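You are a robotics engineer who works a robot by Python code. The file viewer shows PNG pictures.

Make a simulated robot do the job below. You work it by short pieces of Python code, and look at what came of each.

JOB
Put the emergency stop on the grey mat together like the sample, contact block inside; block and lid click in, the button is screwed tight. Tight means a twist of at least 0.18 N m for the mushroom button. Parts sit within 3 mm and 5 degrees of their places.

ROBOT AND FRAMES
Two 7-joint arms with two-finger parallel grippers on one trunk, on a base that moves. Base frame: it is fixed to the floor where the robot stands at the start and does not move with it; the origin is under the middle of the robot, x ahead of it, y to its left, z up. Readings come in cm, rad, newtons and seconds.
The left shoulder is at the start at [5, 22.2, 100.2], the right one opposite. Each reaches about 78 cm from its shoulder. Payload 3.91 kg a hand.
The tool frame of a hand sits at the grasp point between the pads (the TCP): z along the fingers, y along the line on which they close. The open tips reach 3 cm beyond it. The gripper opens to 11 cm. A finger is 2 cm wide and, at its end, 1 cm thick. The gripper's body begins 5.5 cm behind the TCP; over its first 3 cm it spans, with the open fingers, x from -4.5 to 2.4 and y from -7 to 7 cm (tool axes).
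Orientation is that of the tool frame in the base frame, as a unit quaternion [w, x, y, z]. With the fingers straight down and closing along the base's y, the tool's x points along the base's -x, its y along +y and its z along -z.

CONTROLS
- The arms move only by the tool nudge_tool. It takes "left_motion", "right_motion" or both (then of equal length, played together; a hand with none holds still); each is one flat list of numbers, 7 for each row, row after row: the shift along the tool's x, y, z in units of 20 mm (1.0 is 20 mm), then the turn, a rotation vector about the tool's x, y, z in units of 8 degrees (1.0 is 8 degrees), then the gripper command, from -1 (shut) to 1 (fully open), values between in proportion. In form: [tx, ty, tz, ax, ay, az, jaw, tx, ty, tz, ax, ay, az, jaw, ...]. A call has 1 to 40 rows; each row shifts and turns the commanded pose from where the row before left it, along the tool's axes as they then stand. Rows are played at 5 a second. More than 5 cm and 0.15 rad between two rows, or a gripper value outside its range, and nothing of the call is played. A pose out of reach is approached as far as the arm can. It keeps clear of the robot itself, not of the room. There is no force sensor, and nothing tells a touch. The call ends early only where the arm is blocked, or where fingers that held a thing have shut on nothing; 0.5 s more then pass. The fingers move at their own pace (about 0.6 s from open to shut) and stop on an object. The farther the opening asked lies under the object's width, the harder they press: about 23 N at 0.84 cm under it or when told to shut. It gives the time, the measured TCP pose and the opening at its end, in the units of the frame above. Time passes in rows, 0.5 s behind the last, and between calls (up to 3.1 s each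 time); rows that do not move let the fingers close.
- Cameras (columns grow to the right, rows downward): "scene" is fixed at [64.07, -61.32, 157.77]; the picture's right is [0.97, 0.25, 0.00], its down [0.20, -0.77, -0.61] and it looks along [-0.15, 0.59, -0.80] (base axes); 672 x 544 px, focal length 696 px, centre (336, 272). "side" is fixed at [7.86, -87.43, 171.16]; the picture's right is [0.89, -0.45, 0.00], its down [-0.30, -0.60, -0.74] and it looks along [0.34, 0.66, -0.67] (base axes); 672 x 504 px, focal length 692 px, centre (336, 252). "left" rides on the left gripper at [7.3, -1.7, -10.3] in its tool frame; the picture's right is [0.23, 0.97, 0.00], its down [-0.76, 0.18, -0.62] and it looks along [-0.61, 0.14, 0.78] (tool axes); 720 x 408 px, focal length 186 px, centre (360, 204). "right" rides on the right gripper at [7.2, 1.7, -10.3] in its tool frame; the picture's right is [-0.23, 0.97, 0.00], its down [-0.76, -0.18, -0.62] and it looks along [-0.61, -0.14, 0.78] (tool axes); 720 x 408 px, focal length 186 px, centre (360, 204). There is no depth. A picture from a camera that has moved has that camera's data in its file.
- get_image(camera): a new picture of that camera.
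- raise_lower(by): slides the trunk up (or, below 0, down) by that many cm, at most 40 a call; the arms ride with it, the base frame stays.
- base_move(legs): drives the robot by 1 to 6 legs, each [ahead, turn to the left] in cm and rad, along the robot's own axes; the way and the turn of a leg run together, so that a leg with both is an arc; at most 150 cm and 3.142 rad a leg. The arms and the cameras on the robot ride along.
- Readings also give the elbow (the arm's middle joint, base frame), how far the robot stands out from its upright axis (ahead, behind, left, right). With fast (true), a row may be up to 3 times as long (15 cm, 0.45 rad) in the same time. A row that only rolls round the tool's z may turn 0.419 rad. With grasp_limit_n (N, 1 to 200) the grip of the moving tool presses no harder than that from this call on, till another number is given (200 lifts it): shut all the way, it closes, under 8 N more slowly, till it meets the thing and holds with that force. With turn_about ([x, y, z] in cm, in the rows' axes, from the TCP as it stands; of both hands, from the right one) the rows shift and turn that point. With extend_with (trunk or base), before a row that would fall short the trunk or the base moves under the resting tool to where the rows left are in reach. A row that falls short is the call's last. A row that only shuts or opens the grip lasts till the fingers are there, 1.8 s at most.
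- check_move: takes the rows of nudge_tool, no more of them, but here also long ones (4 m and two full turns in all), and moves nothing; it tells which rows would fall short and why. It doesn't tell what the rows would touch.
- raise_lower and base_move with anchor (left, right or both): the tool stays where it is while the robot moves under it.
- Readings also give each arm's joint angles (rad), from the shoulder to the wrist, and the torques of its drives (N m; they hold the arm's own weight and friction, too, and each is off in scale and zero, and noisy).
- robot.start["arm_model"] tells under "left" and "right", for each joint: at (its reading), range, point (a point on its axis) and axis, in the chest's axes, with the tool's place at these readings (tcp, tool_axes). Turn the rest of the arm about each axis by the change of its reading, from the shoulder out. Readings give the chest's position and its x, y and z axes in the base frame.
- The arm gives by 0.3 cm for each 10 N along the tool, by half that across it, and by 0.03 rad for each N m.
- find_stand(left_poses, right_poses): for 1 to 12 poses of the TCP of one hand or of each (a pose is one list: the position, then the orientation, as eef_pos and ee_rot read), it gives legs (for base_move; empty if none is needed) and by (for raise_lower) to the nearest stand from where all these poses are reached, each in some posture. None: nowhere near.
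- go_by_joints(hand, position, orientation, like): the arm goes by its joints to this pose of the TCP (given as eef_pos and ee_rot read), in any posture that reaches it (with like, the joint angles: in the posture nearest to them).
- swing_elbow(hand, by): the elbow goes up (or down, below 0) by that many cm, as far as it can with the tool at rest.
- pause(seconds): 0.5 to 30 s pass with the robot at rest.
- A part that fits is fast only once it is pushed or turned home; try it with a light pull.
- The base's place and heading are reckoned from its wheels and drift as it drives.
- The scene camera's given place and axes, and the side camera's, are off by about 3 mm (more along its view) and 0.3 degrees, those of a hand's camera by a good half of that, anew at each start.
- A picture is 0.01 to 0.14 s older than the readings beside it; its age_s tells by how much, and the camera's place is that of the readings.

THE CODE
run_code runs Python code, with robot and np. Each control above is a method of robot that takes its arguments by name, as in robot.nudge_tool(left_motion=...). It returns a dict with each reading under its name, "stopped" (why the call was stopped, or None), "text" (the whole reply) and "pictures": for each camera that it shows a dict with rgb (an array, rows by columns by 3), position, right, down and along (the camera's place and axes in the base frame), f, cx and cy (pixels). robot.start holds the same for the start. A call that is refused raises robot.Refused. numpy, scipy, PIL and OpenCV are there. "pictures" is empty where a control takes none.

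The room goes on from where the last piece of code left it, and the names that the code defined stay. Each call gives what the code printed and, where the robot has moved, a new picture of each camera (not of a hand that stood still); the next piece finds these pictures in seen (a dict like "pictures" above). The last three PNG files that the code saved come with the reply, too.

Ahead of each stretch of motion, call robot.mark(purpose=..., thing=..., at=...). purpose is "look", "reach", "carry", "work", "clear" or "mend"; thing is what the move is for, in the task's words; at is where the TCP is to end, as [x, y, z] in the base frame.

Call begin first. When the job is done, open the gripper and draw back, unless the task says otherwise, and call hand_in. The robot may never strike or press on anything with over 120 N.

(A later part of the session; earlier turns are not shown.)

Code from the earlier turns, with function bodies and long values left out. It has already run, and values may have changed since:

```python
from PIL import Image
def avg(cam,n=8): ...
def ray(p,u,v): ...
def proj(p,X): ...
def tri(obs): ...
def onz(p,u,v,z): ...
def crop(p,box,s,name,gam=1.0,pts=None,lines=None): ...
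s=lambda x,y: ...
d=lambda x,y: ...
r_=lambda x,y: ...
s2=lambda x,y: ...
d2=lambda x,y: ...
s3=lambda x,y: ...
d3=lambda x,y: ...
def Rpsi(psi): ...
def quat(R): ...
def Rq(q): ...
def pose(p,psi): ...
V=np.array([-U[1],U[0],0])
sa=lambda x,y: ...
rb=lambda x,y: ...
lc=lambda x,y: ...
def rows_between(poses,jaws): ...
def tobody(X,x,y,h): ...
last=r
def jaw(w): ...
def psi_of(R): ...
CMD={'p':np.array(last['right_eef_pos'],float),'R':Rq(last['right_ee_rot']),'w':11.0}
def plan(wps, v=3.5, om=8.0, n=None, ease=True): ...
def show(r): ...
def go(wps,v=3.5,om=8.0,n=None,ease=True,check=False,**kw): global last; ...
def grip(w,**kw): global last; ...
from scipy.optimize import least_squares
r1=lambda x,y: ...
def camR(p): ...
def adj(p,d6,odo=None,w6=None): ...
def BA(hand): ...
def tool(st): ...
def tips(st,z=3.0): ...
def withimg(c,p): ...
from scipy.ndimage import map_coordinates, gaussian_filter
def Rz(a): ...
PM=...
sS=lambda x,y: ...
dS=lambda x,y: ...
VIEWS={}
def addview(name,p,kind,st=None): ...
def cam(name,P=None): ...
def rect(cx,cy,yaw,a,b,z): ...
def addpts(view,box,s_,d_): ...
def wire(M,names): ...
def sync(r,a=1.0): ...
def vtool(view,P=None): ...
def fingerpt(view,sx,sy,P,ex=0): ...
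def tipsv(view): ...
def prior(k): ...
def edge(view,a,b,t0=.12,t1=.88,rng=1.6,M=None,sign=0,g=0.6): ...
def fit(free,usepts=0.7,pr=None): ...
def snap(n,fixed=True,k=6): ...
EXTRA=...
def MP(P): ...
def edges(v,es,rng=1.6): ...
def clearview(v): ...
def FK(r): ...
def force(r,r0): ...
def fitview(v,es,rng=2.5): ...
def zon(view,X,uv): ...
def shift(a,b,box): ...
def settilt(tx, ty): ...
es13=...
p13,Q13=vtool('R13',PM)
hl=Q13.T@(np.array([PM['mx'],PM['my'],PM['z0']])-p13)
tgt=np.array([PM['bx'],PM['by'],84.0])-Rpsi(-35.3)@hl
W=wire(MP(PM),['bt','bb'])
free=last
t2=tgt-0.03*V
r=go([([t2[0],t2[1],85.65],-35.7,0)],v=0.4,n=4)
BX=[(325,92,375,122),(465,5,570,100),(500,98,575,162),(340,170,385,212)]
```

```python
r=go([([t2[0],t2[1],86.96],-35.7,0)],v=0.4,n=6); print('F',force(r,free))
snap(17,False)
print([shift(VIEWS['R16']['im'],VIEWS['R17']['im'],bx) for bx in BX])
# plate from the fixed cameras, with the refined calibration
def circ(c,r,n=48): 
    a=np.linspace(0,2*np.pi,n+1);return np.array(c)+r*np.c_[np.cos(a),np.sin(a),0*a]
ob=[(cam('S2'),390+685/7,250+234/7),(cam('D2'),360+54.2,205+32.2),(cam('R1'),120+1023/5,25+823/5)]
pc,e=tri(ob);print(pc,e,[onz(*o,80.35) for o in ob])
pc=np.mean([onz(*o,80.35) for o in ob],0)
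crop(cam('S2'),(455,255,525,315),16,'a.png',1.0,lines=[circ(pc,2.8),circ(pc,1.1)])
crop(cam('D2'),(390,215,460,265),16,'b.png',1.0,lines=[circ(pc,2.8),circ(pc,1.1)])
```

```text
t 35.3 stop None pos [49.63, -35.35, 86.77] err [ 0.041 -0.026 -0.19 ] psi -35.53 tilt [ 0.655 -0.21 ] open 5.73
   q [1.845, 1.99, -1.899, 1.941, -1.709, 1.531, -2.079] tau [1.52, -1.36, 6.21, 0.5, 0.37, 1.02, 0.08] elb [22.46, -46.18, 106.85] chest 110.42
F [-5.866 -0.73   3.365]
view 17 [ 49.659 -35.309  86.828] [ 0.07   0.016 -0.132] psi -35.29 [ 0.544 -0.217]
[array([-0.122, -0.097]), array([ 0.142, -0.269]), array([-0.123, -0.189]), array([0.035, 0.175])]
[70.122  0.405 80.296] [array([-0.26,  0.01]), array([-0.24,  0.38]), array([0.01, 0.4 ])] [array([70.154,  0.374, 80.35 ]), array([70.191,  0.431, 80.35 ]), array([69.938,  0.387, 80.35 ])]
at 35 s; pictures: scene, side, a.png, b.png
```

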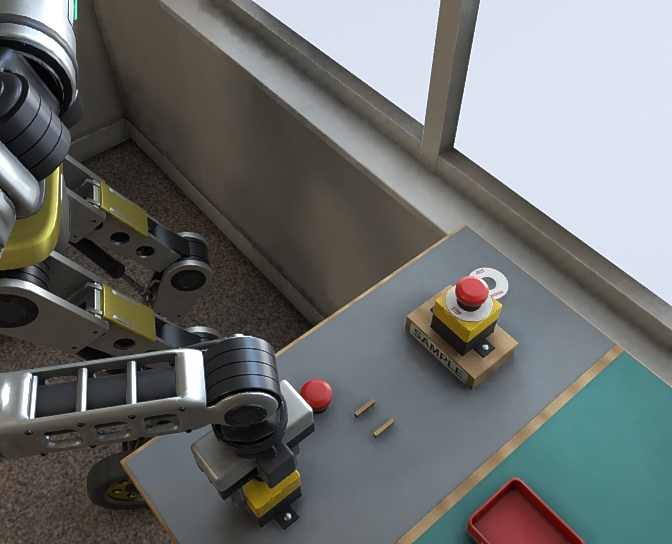

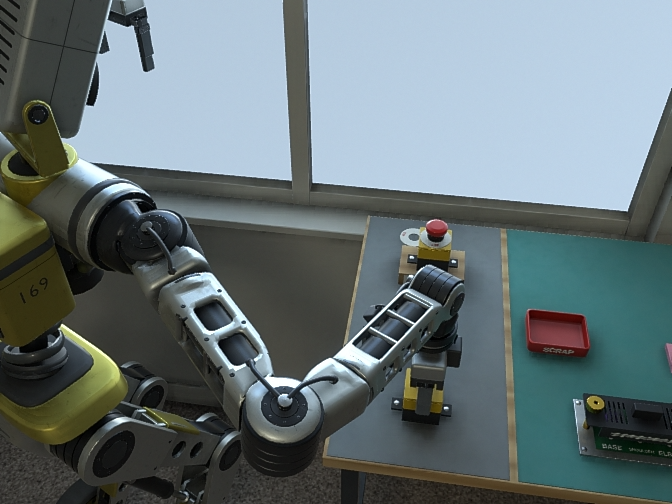

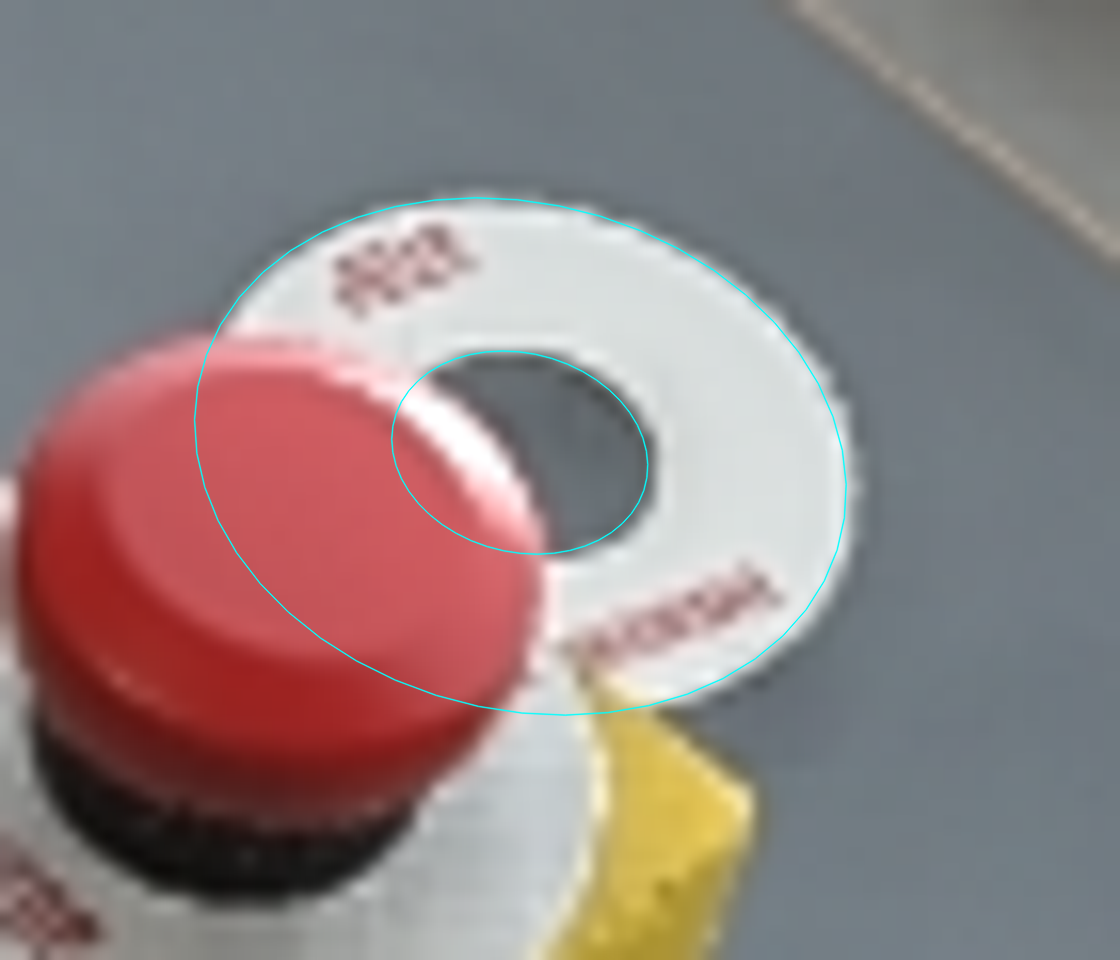

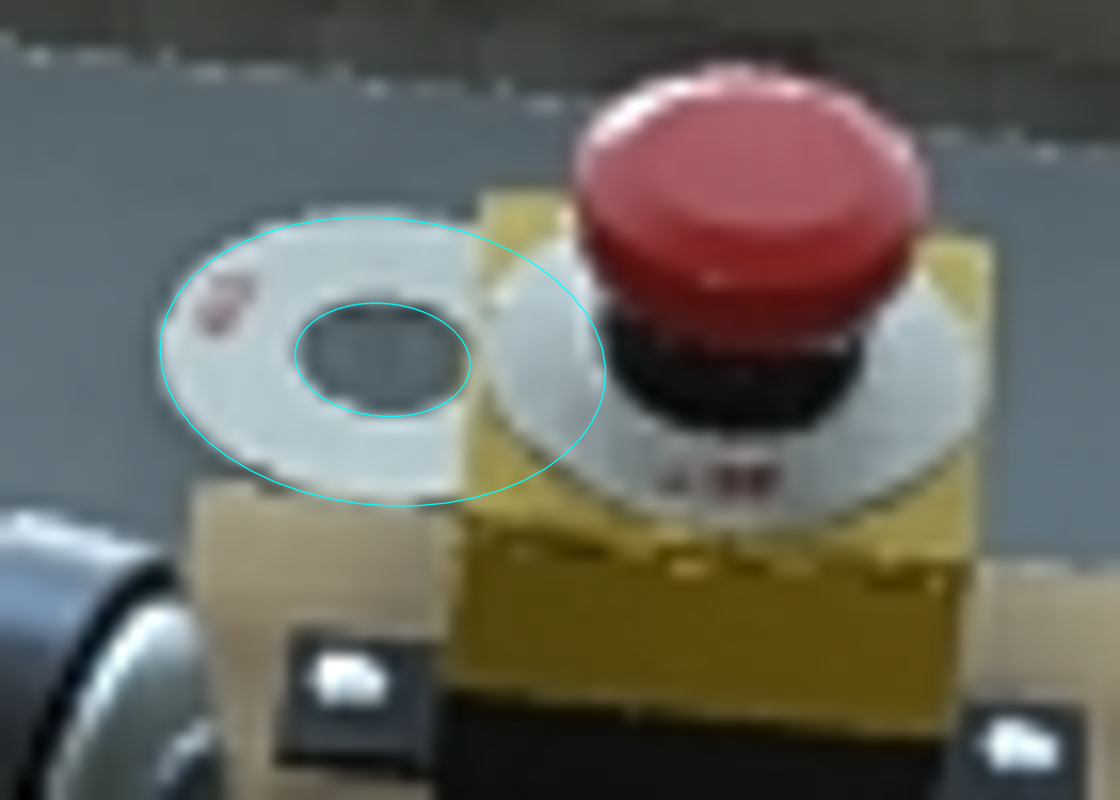

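```python
robot.mark(purpose='clear',thing='lid',at=[49.6,-35.3,91])
grip(7.4)
pc=np.array([70.17,0.42,80.35])
robot.mark(purpose='reach',thing='legend plate',at=[70.17,0.42,83.2])
r=go([([49.7,-35.1,90.8],-38,7.4),([54.5,-25,96],-70,7.4),([62.5,-9.5,97.8],-105,7.4),([69.3,0,94.5],-123,7.4),([pc[0],pc[1],86.5],-125.3,7.4)],v=3.6,check=True)
snap(18)
crop(cam('R18'),(280,85,440,205),9,'a.png',1.0,lines=[circ(pc,2.8),circ(pc,1.1)]+tipsv('R18'))
```

```text
t 35.8 stop None pos [49.34, -35.52, 86.89] err [-0.249 -0.196 -0.07 ] psi -35.38 tilt [0.144 0.074] open 7.42
   q [1.845, 1.991, -1.895, 1.934, -1.7, 1.539, -2.086] tau [2.85, -3.71, 6.35, 0.31, 0.18, 0.08, 0.12] elb [22.46, -46.18, 106.85] chest 110.43
20 rows every row is in reach
t 40.2 stop None pos [69.98, 0.64, 86.59] err [-0.19  0.22  0.09] psi -125.08 tilt [-0.049 -0.155] open 7.42
   q [1.555, 0.592, -1.73, 0.906, -1.48, 1.431, -0.178] tau [15.67, 0.61, 5.14, -0.5, -0.06, -0.16, 0.22] elb [48.31, -18.4, 109.5] chest 110.05
view 18 [70.005  0.682 86.539] [-0.165  0.262  0.039] psi -124.88 [-0.057 -0.038]
at 40 s; pictures: scene, right, side, a.png
```

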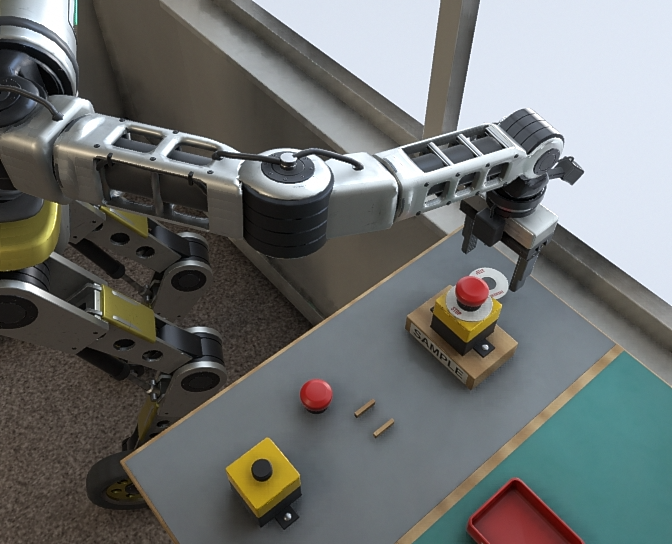

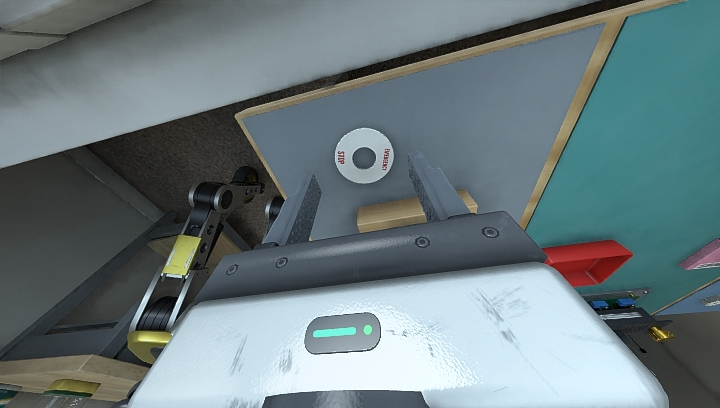

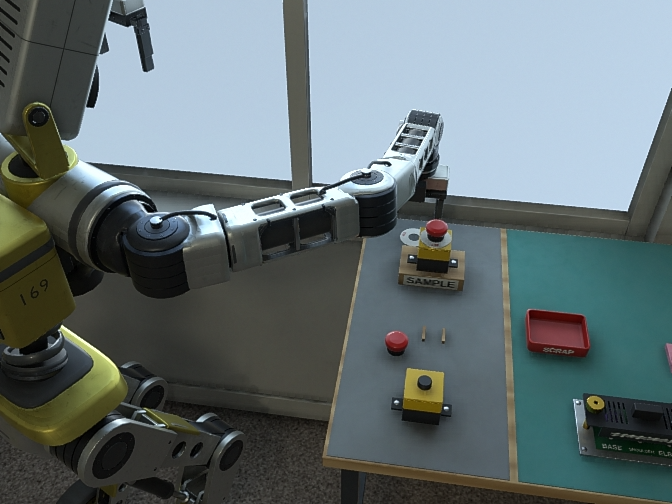

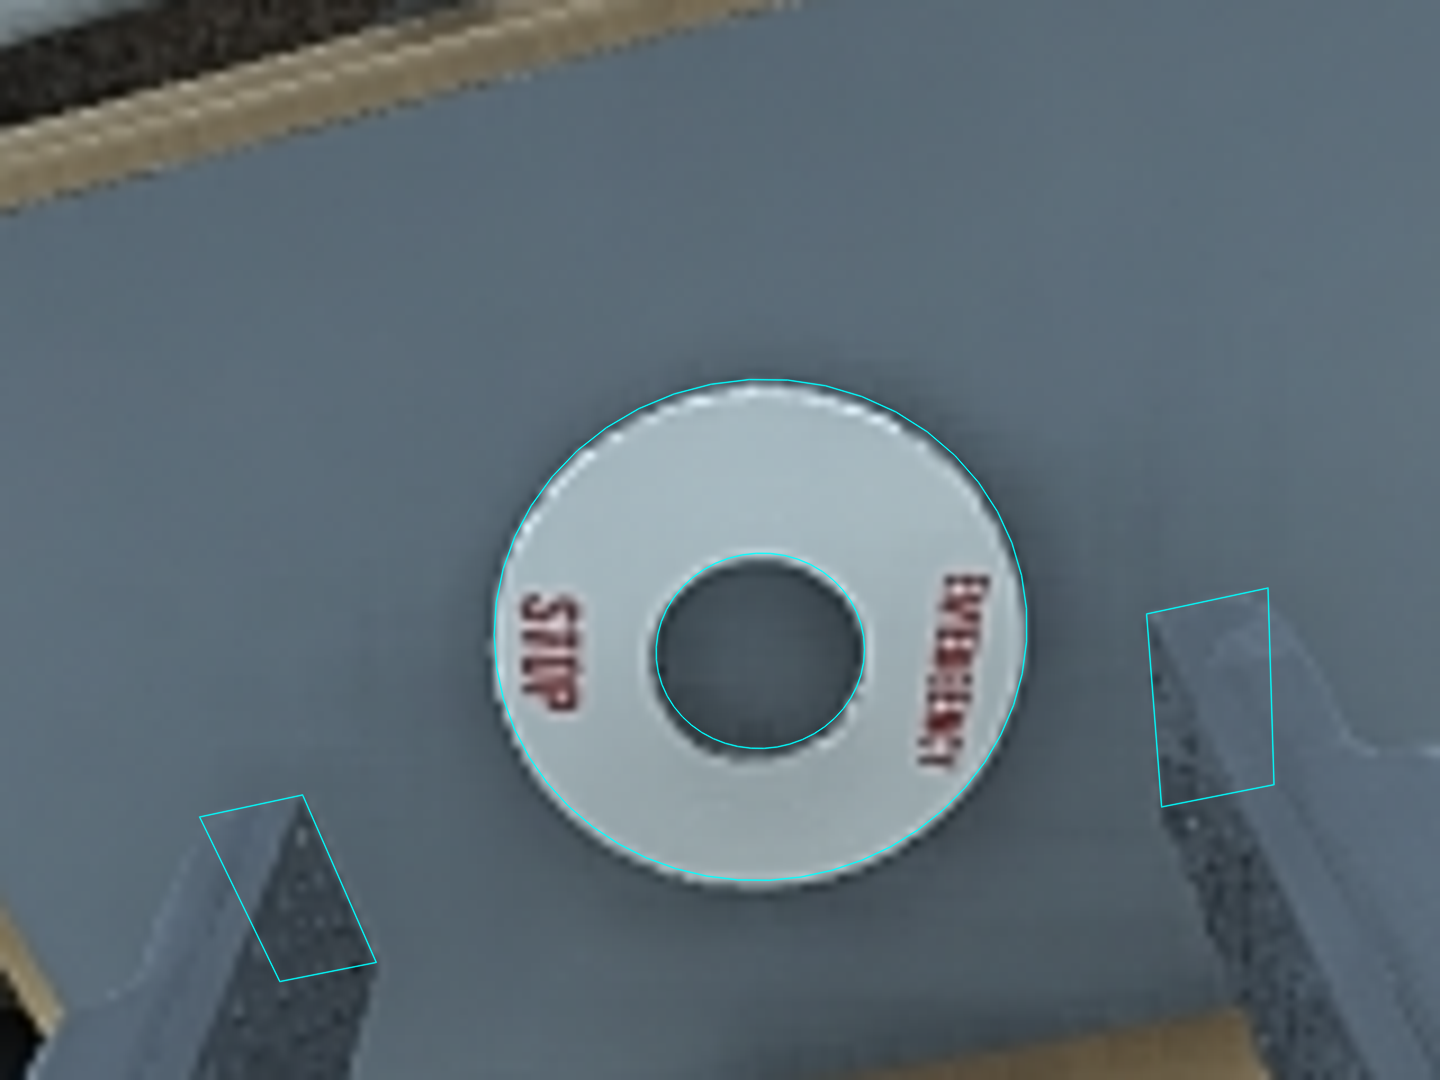

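```python
def ringpts(c,im,C,r,rng=2.0,a0=0,a1=360,n=48,R=np.eye(3)):
    out=[]
    for a in np.radians(np.linspace(a0,a1,n,endpoint=False)):
        e=R@np.array([np.cos(a),np.sin(a),0]);t=R@np.array([-np.sin(a),np.cos(a),0]);q0=proj(c,C+r*e);tt=proj(c,C+r*e+.01*t)-q0;nn=np.array([-tt[1],tt[0]])/np.linalg.norm(tt)
        ss=np.arange(-rng,rng+.01,.1);q=q0+ss[:,None]*nn
        sm=lambda q:np.stack([map_coordinates(im[...,ch],[q[:,1]-.5,q[:,0]-.5],order=1) for ch in range(3)],1)
        gr=np.linalg.norm(sm(q+.7*nn)-sm(q-.7*nn),axis=1);i=gr.argmax()
        if 0<i<len(ss)-1 and gr[i]>10:
            w=np.clip(gr-0.75*gr[i],0,None)*(abs(ss-ss[i])<1.0); out.append((q*w[:,None]).sum(0)/w.sum())
    return np.array(out)
def fitring(view,C,r,c=None,fixr=False,**k):
    c=c or cam(view);C=np.array(C,float)
    for it in range(3):
        q=ringpts(c,VIEWS[view]['im'],C,r,**k);X=np.array([onz(c,u,v,C[2]) for u,v in q])
        so=least_squares(lambda x:np.r_[np.linalg.norm(X[:,:2]-x[:2],axis=1)-x[2],(x[2]-r)*(1000 if fixr else 0)],[C[0],C[1],r],loss='soft_l1',f_scale=.02);C[:2]=so.x[:2];r=so.x[2]
    return C,round(r,3),round(float(np.std(so.fun)),3),len(q)
Co=fitring('R18',pc,2.8);Ci=fitring('R18',pc,1.1);print(Co,Ci)
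def textdir(view,C,c=None):
    c=c or cam(view);g=np.arange(-2.7,2.7,.03);xx,yy=np.meshgrid(g,g);q=proj(c,np.stack([xx+C[0],yy+C[1],0*xx+C[2]],-1));im=VIEWS[view]['im']
    I=np.stack([map_coordinates(im[...,ch],[q[...,1]-.5,q[...,0]-.5],order=1) for ch in range(3)],-1);rr=np.hypot(xx,yy);m=(rr>1.6)&(rr<2.65)
    red=I[...,0]-I[...,1];w=np.clip(red-np.median(red[m])-8,0,None)*m
    a=np.angle((w*np.exp(2j*np.arctan2(yy,xx))).sum())/2;o=[]
    for s_ in (1,-1):
        ww=w*(s_*(xx*np.cos(a)+yy*np.sin(a))>0)
        if ww.sum()>0: o.append((round(float(np.degrees(np.arctan2((ww*yy).sum(),(ww*xx).sum()))),1),round(float(ww.sum()))))
    return o,I
o,I=textdir('R18',Co[0]);print(o)
pc=(Co[0]+Ci[0])/2
CMD['p']=np.array([69.99,0.66,86.565]);CMD['psi']=-124.95;settilt(-.03,-.06)
free=last
r=go([([pc[0],pc[1],84.2],-125.3,7.0),([pc[0],pc[1],83.15],-125.3,6.8)],v=1.0);print('F',force(r,free))
snap(19)
crop(cam('R19'),(280,105,440,225),9,'a.png',1.0,lines=[circ(pc,2.8),circ(pc,1.1)]+tipsv('R19'))
```

```text
(array([70.091,  0.371, 80.35 ]), np.float64(2.8), 0.011, 48) (array([70.073,  0.371, 80.35 ]), np.float64(1.132), 0.015, 48)
[(-50.9, 29880), (130.5, 22731)]
t 41.5 stop None pos [70.1, 0.17, 83.28] err [ 0.018 -0.201  0.13 ] psi -125.49 tilt [ 0.052 -0.102] open 6.82
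   q [1.491, 0.579, -1.733, 0.864, -1.487, 1.37, -0.195] tau [13.59, -0.31, 4.32, -0.74, 0.05, -0.22, 0.13] elb [48.38, -17.86, 107.64] chest 110.06
F [-0.073  0.673 -4.037]
view 19 [70.252  0.277 83.297] [ 0.17  -0.095  0.147] psi -125.48 [-0.009  0.051]
at 42 s; pictures: scene, right, side, a.png
```

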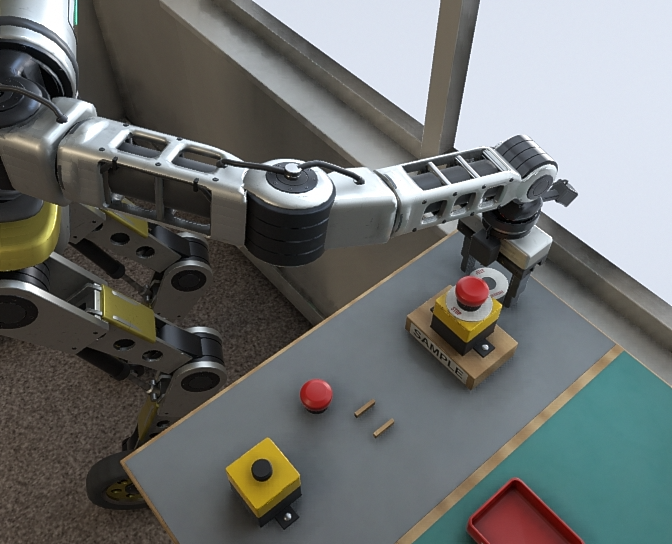

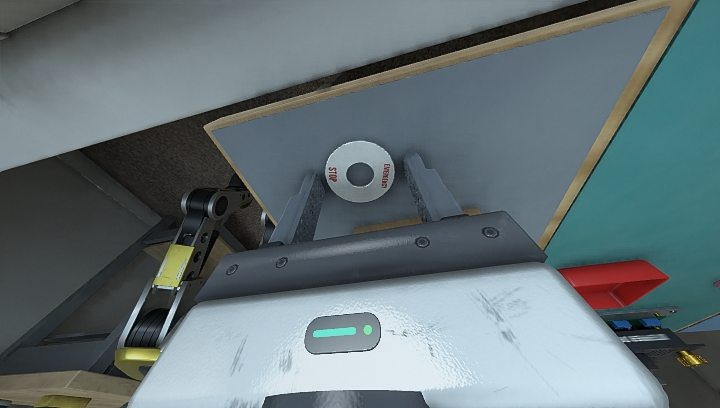

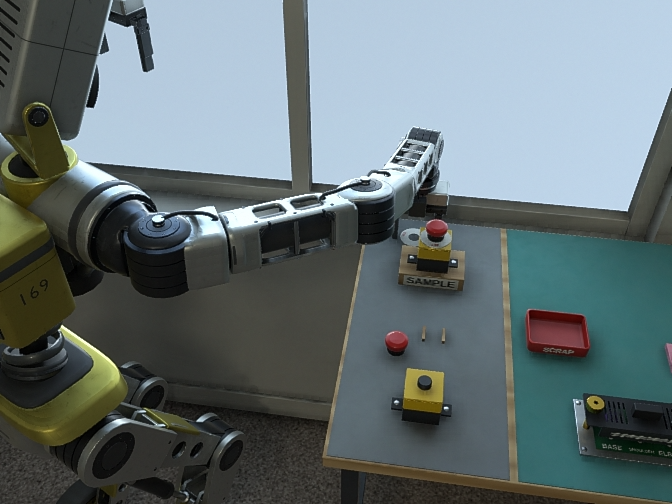

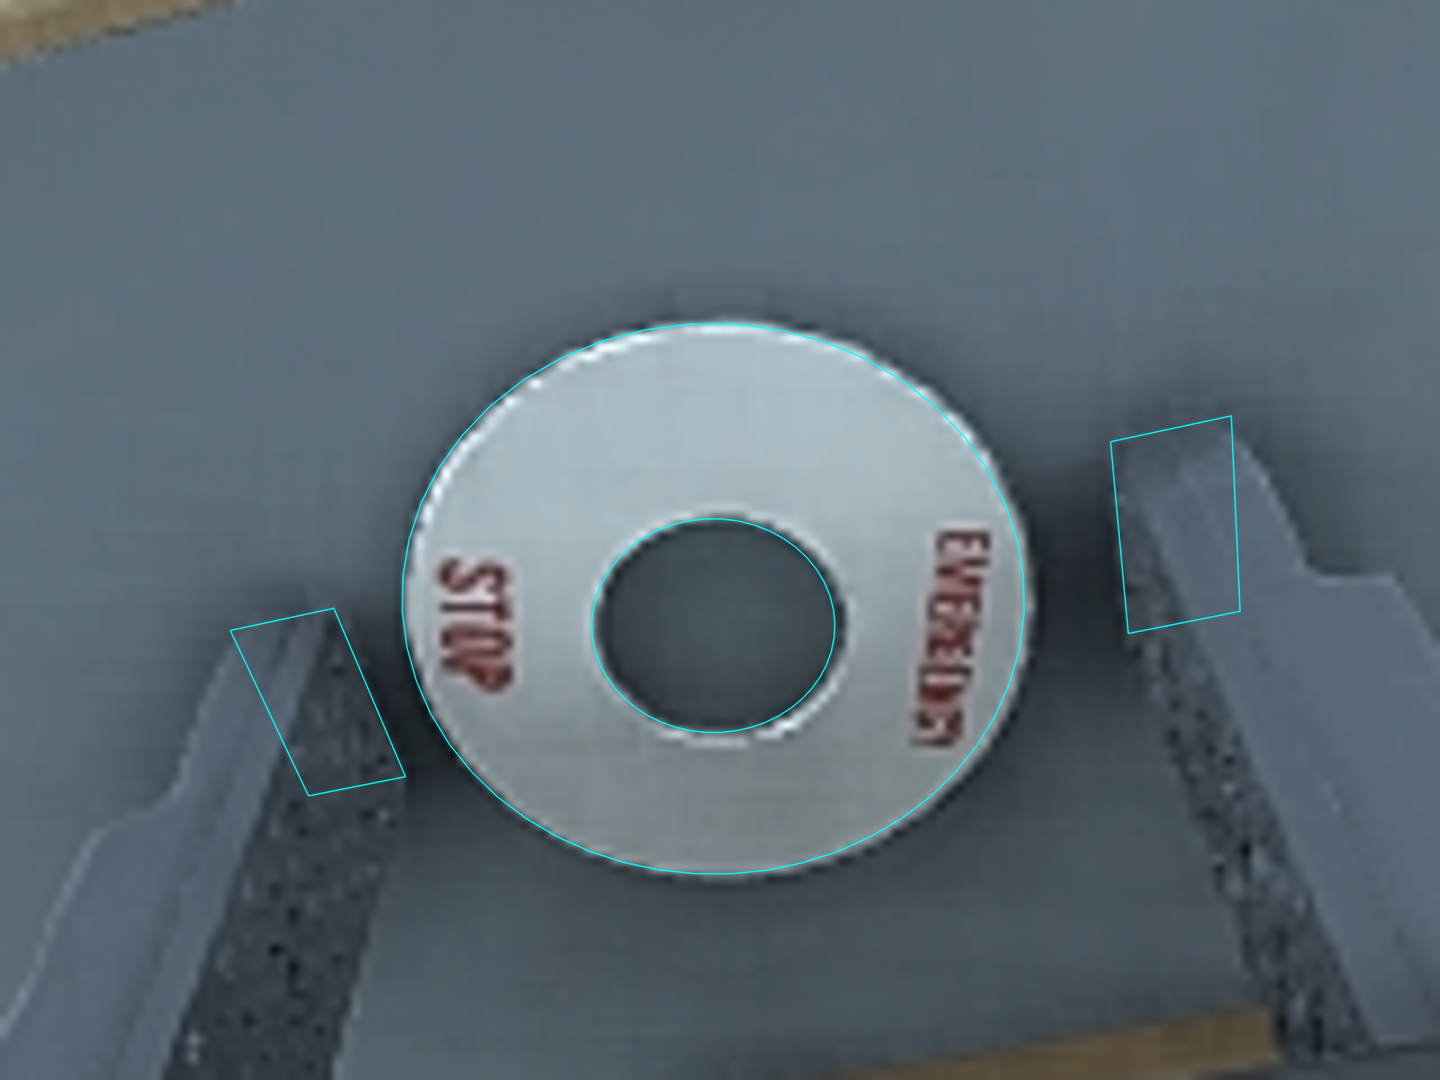

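```python
r=grip(0,grasp_limit_n=10); print('F',force(r,free))
snap(20,False,4)
if 5.2<r['right_opening']<5.9:
    robot.mark(purpose='carry',thing='legend plate',at=[49.6,-35.3,89.1])
    r=go([([pc[0],pc[1],86.0],-125.3,0)],v=1.0)
    snap(21)
    crop(cam('R21'),(280,105,440,225),7,'b.png',1.0)
    crop(cam('S21'),(445,220,545,320),9,'c.png',1.0)
crop(cam('R20'),(280,105,440,225),7,'a.png',1.0)
```

```text
t 42.7 stop None pos [70.03, 0.18, 83.19] err [-0.052 -0.191  0.04 ] psi -125.38 tilt [0.049 0.154] open 5.39
   q [1.491, 0.579, -1.733, 0.864, -1.487, 1.37, -0.195] tau [13.66, 0.4, 4.08, -0.21, 0.09, -0.2, 0.19] elb [48.38, -17.86, 107.64] chest 110.13
F [-0.331  0.564 -4.095]
view 20 [70.226  0.329 83.299] [ 0.144 -0.043  0.149] psi -125.43 [-0.015  0.147]
t 44.0 stop None pos [70.0, 0.09, 85.81] err [-0.082 -0.281 -0.19 ] psi -125.38 tilt [0.049 0.154] open 5.38
   q [1.539, 0.602, -1.724, 0.902, -1.484, 1.419, -0.182] tau [15.76, 0.27, 5.22, -0.79, 0.14, 0.01, 0.12] elb [48.14, -18.41, 108.91] chest 110.13
view 21 [70.142  0.154 85.913] [ 0.06  -0.218 -0.087] psi -125.46 [0.037 0.156]
at 44 s; pictures: scene, right, side, b.png, c.png, a.png
```

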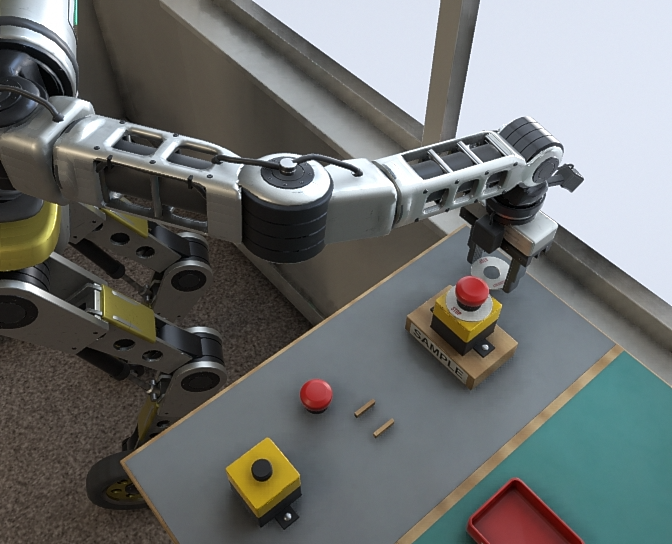

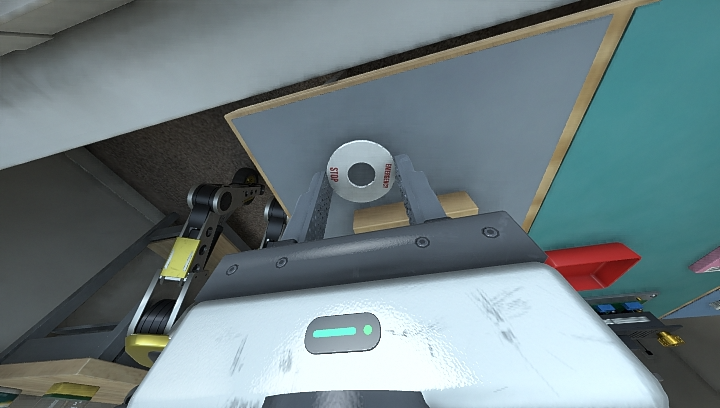

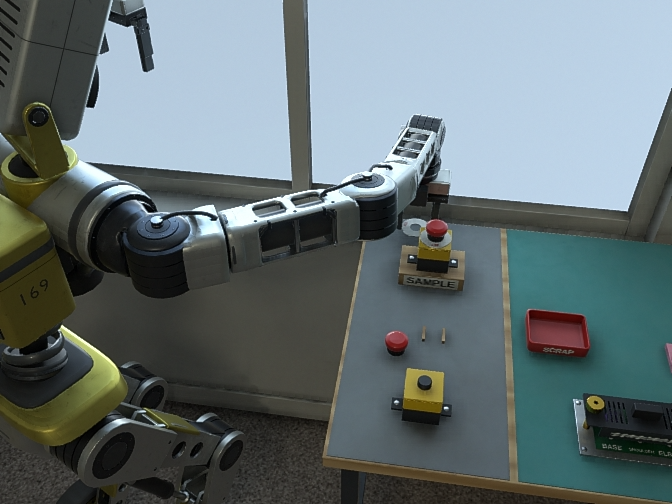

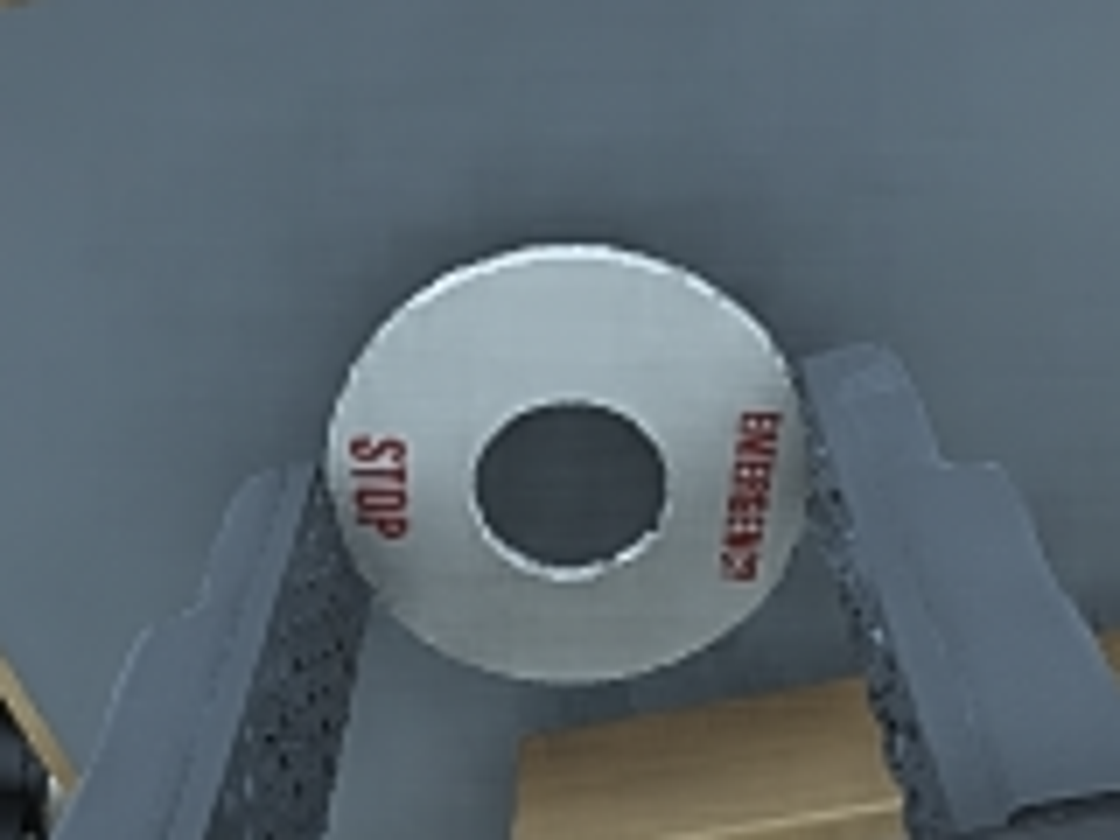

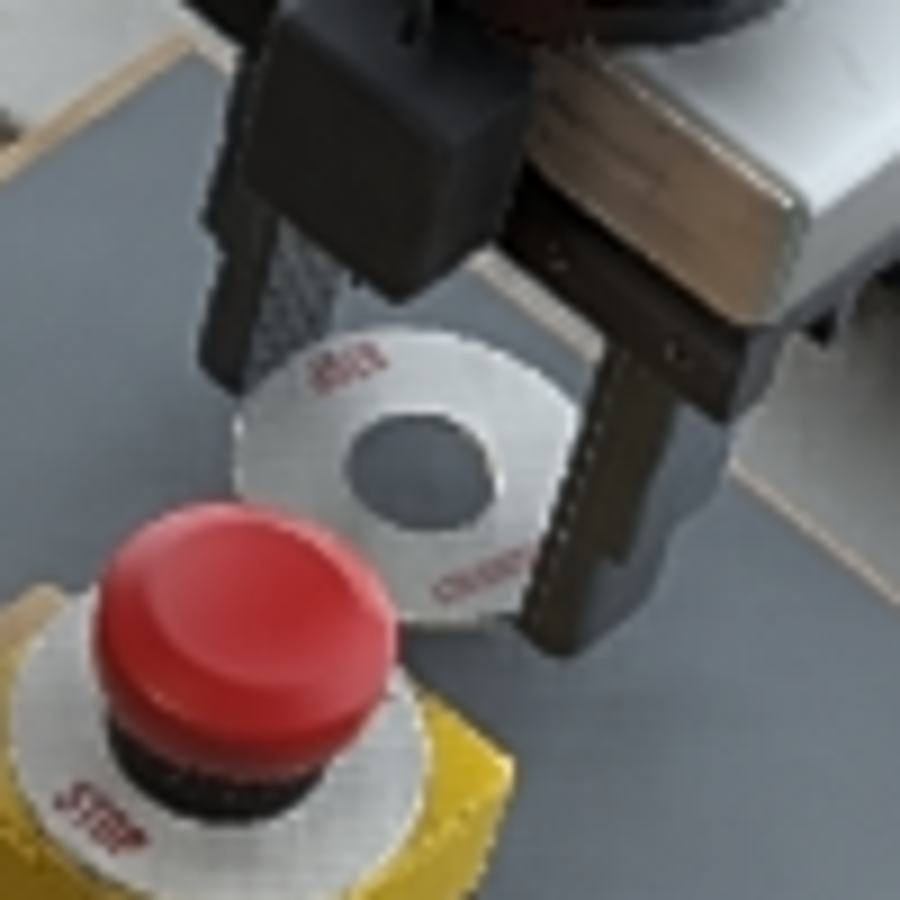

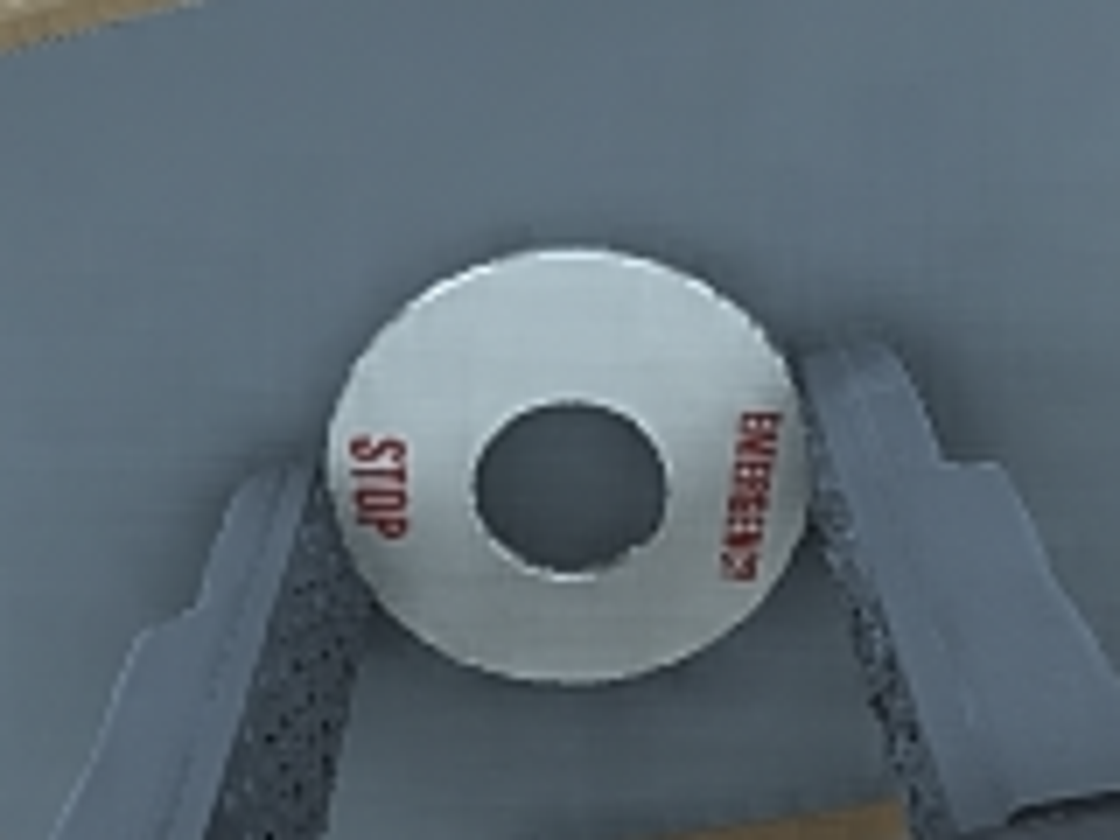

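```python
p,R=vtool('R21');zt=p[2]-2.85
Co=fitring('R21',[p[0],p[1],zt],2.8);Ci=fitring('R21',[p[0],p[1],zt],1.12);print(Co,Ci)
hp=R.T@(Co[0]-p);print('plate in tool',hp,R.T@(Ci[0]-p));o,I=textdir('R21',Co[0]);print(o,psi_of(R))
# sample plate
sl=[tri([(cam('S2'),)+s3(*a)[1:],(cam('D2'),)+d3(*b)[1:]])[0] for a,b in [((320,352),(590,425)),((556,568),(912,455)),((787,382),(921,250)),((577,255),(770,195)),((513,742),(876,682))]];print(sl)
sc=(sl[0]+sl[2])/2+[0,0,.15]
Cs=fitring('S2',sc,2.78,a0=170,a1=380);print(Cs);o2,I2=textdir('S2',Cs[0]);print(o2)
Image.fromarray(np.clip(np.hstack([I,I2])[::-1],0,255).astype(np.uint8)).resize((1440,720),Image.BICUBIC).save('a.png')
g=np.arange(-2.7,2.7,.03);xx,yy=np.meshgrid(g,g);rr=np.hypot(xx,yy);an=np.degrees(np.arctan2(yy,xx));m=(rr>1.6)&(rr<2.6)&(abs(an+125)<35)
red=I2[...,0]-I2[...,1];w=np.clip(red-np.median(red[m])-8,0,None)*m;print('sample STOP',np.degrees(np.arctan2((w*yy).sum(),(w*xx).sum())))
zl=PM['z0']+PM['lh']+(86.82-84.22);print('lid top',zl)
nk=np.array([PM['bx'],PM['by'],zl])
crop(cam('S21'),(215,430,315,535),9,'b.png',0.7,lines=[circ(nk,1.03),circ(nk+[0,0,1.2],1.03)])
crop(cam('D21'),(385,360,460,430),13,'c.png',0.7,lines=[circ(nk,1.03),circ(nk+[0,0,1.2],1.03)])
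```

```text
(array([70.132,  0.151, 83.063]), np.float64(2.815), 0.045, 48) (array([70.157,  0.167, 83.063]), np.float64(1.088), 0.019, 48)
plate in tool [-0.015 -0.003  2.85 ] [0.012 0.007 2.85 ]
[(-50.8, 23991), (131.0, 17123)] -125.46011117952044
[array([ 63.738, -10.528,  88.81 ]), array([ 68.297, -14.041,  89.025]), array([71.608, -9.336, 89.072]), array([67.58 , -9.962, 92.281]), array([ 68.391, -13.872,  83.217])]
(array([67.701, -9.883, 89.091]), np.float64(2.83), 0.051, 48)
[(87.2, 521338), (-124.7, 8716)]
sample STOP -124.44937821023777
lid top 85.91051483586723
at 44 s; pictures: a.png, b.png, c.png
```

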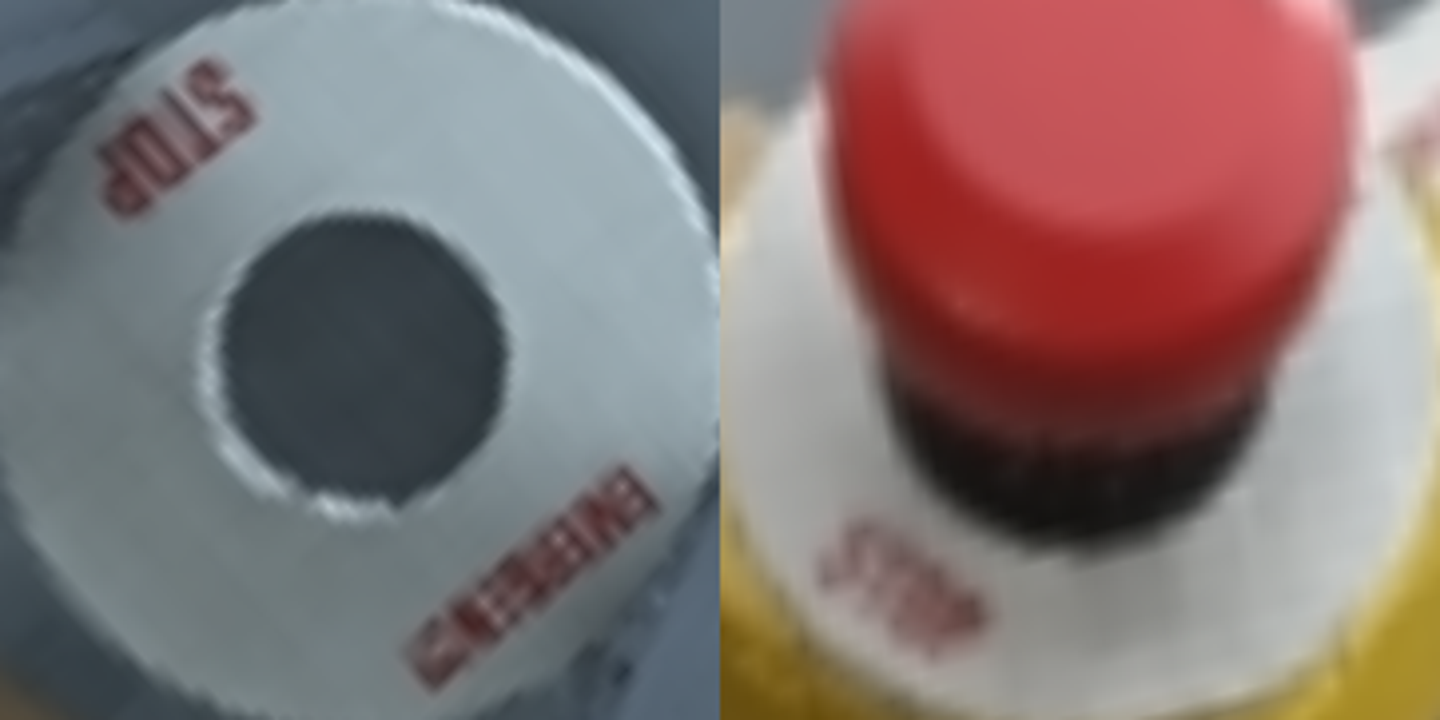

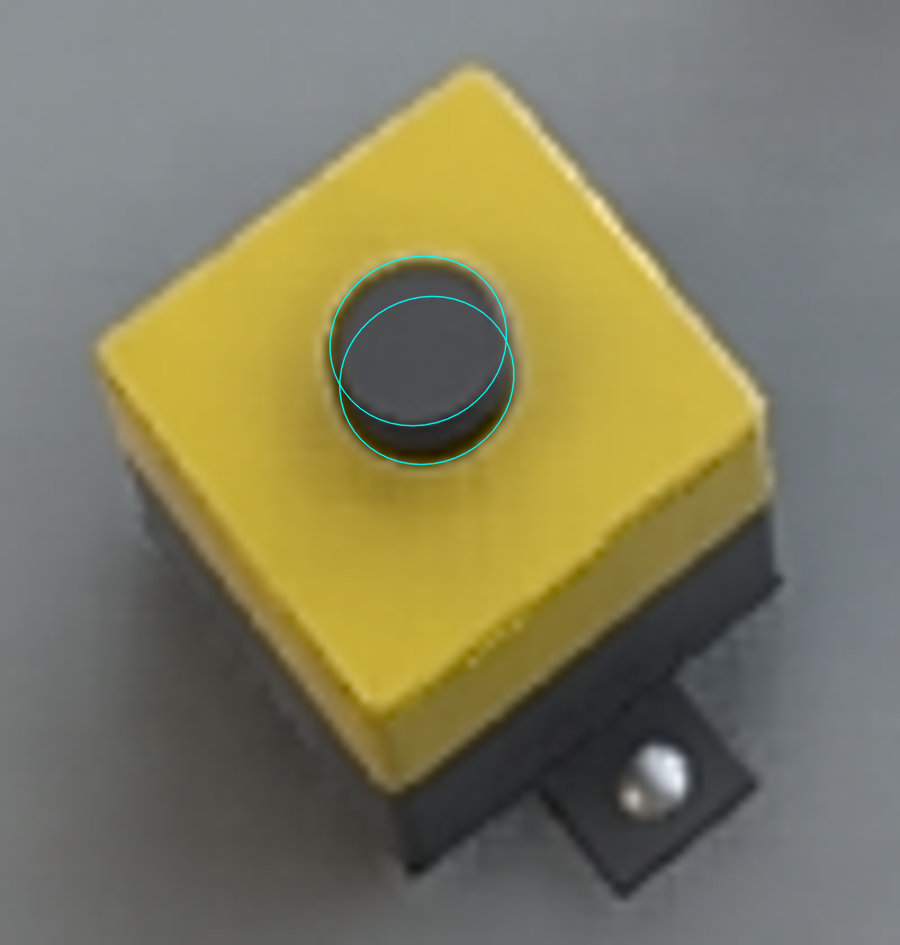

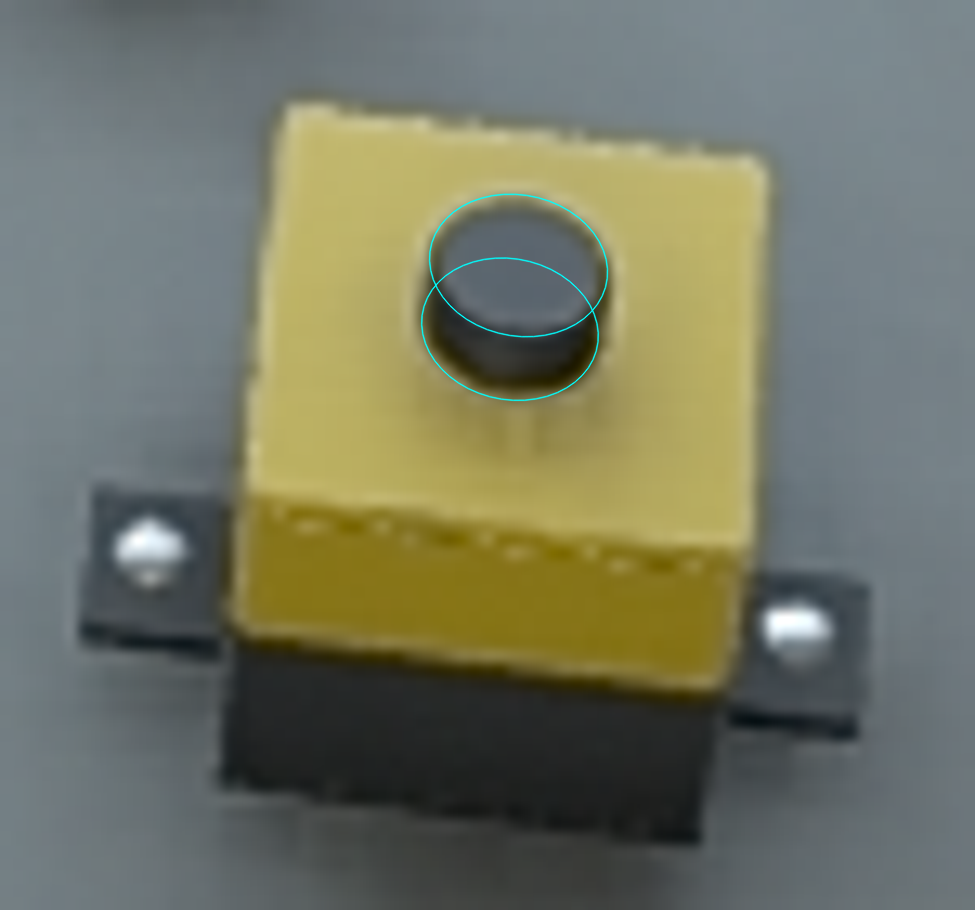

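```python
CMD['p']=CMD['p']+[0,-0.18,-0.08];CMD['psi']=-125.42;settilt(0,0.05)
r=go([([69.6,0,94.0],-122,0),([62.5,-9.5,97.6],-95,0),([54.5,-25,96],-52,0),([49.9,-34.7,93.0],-24,0),([49.61,-35.27,90.6],-21,0)],v=3.2,check=True)
snap(22)
nk=np.array([PM['bx'],PM['by'],86.05])
crop(cam('R22'),(300,115,420,225),10,'a.png',0.7,lines=[circ(nk,1.0),circ(nk+[0,0,1.0],1.0)])
crop(cam('R22'),(300,115,420,225),10,'b.png',0.7)
```

```text
19 rows every row is in reach
t 48.2 stop None pos [49.75, -35.33, 90.48] err [ 0.14 -0.06 -0.12] psi -21.20 tilt [ 0.092 -0.134] open 5.38
   q [1.854, 1.977, -1.775, 1.943, -1.655, 1.662, -2.327] tau [2.17, -3.23, 6.62, 0.59, 0.1, 0.07, 0.21] elb [22.93, -46.05, 107.03] chest 110.17
view 22 [ 49.614 -35.428  90.583] [ 0.004 -0.158 -0.017] psi -21.16 [ 0.072 -0.071]
at 48 s; pictures: scene, right, side, a.png, b.png
```

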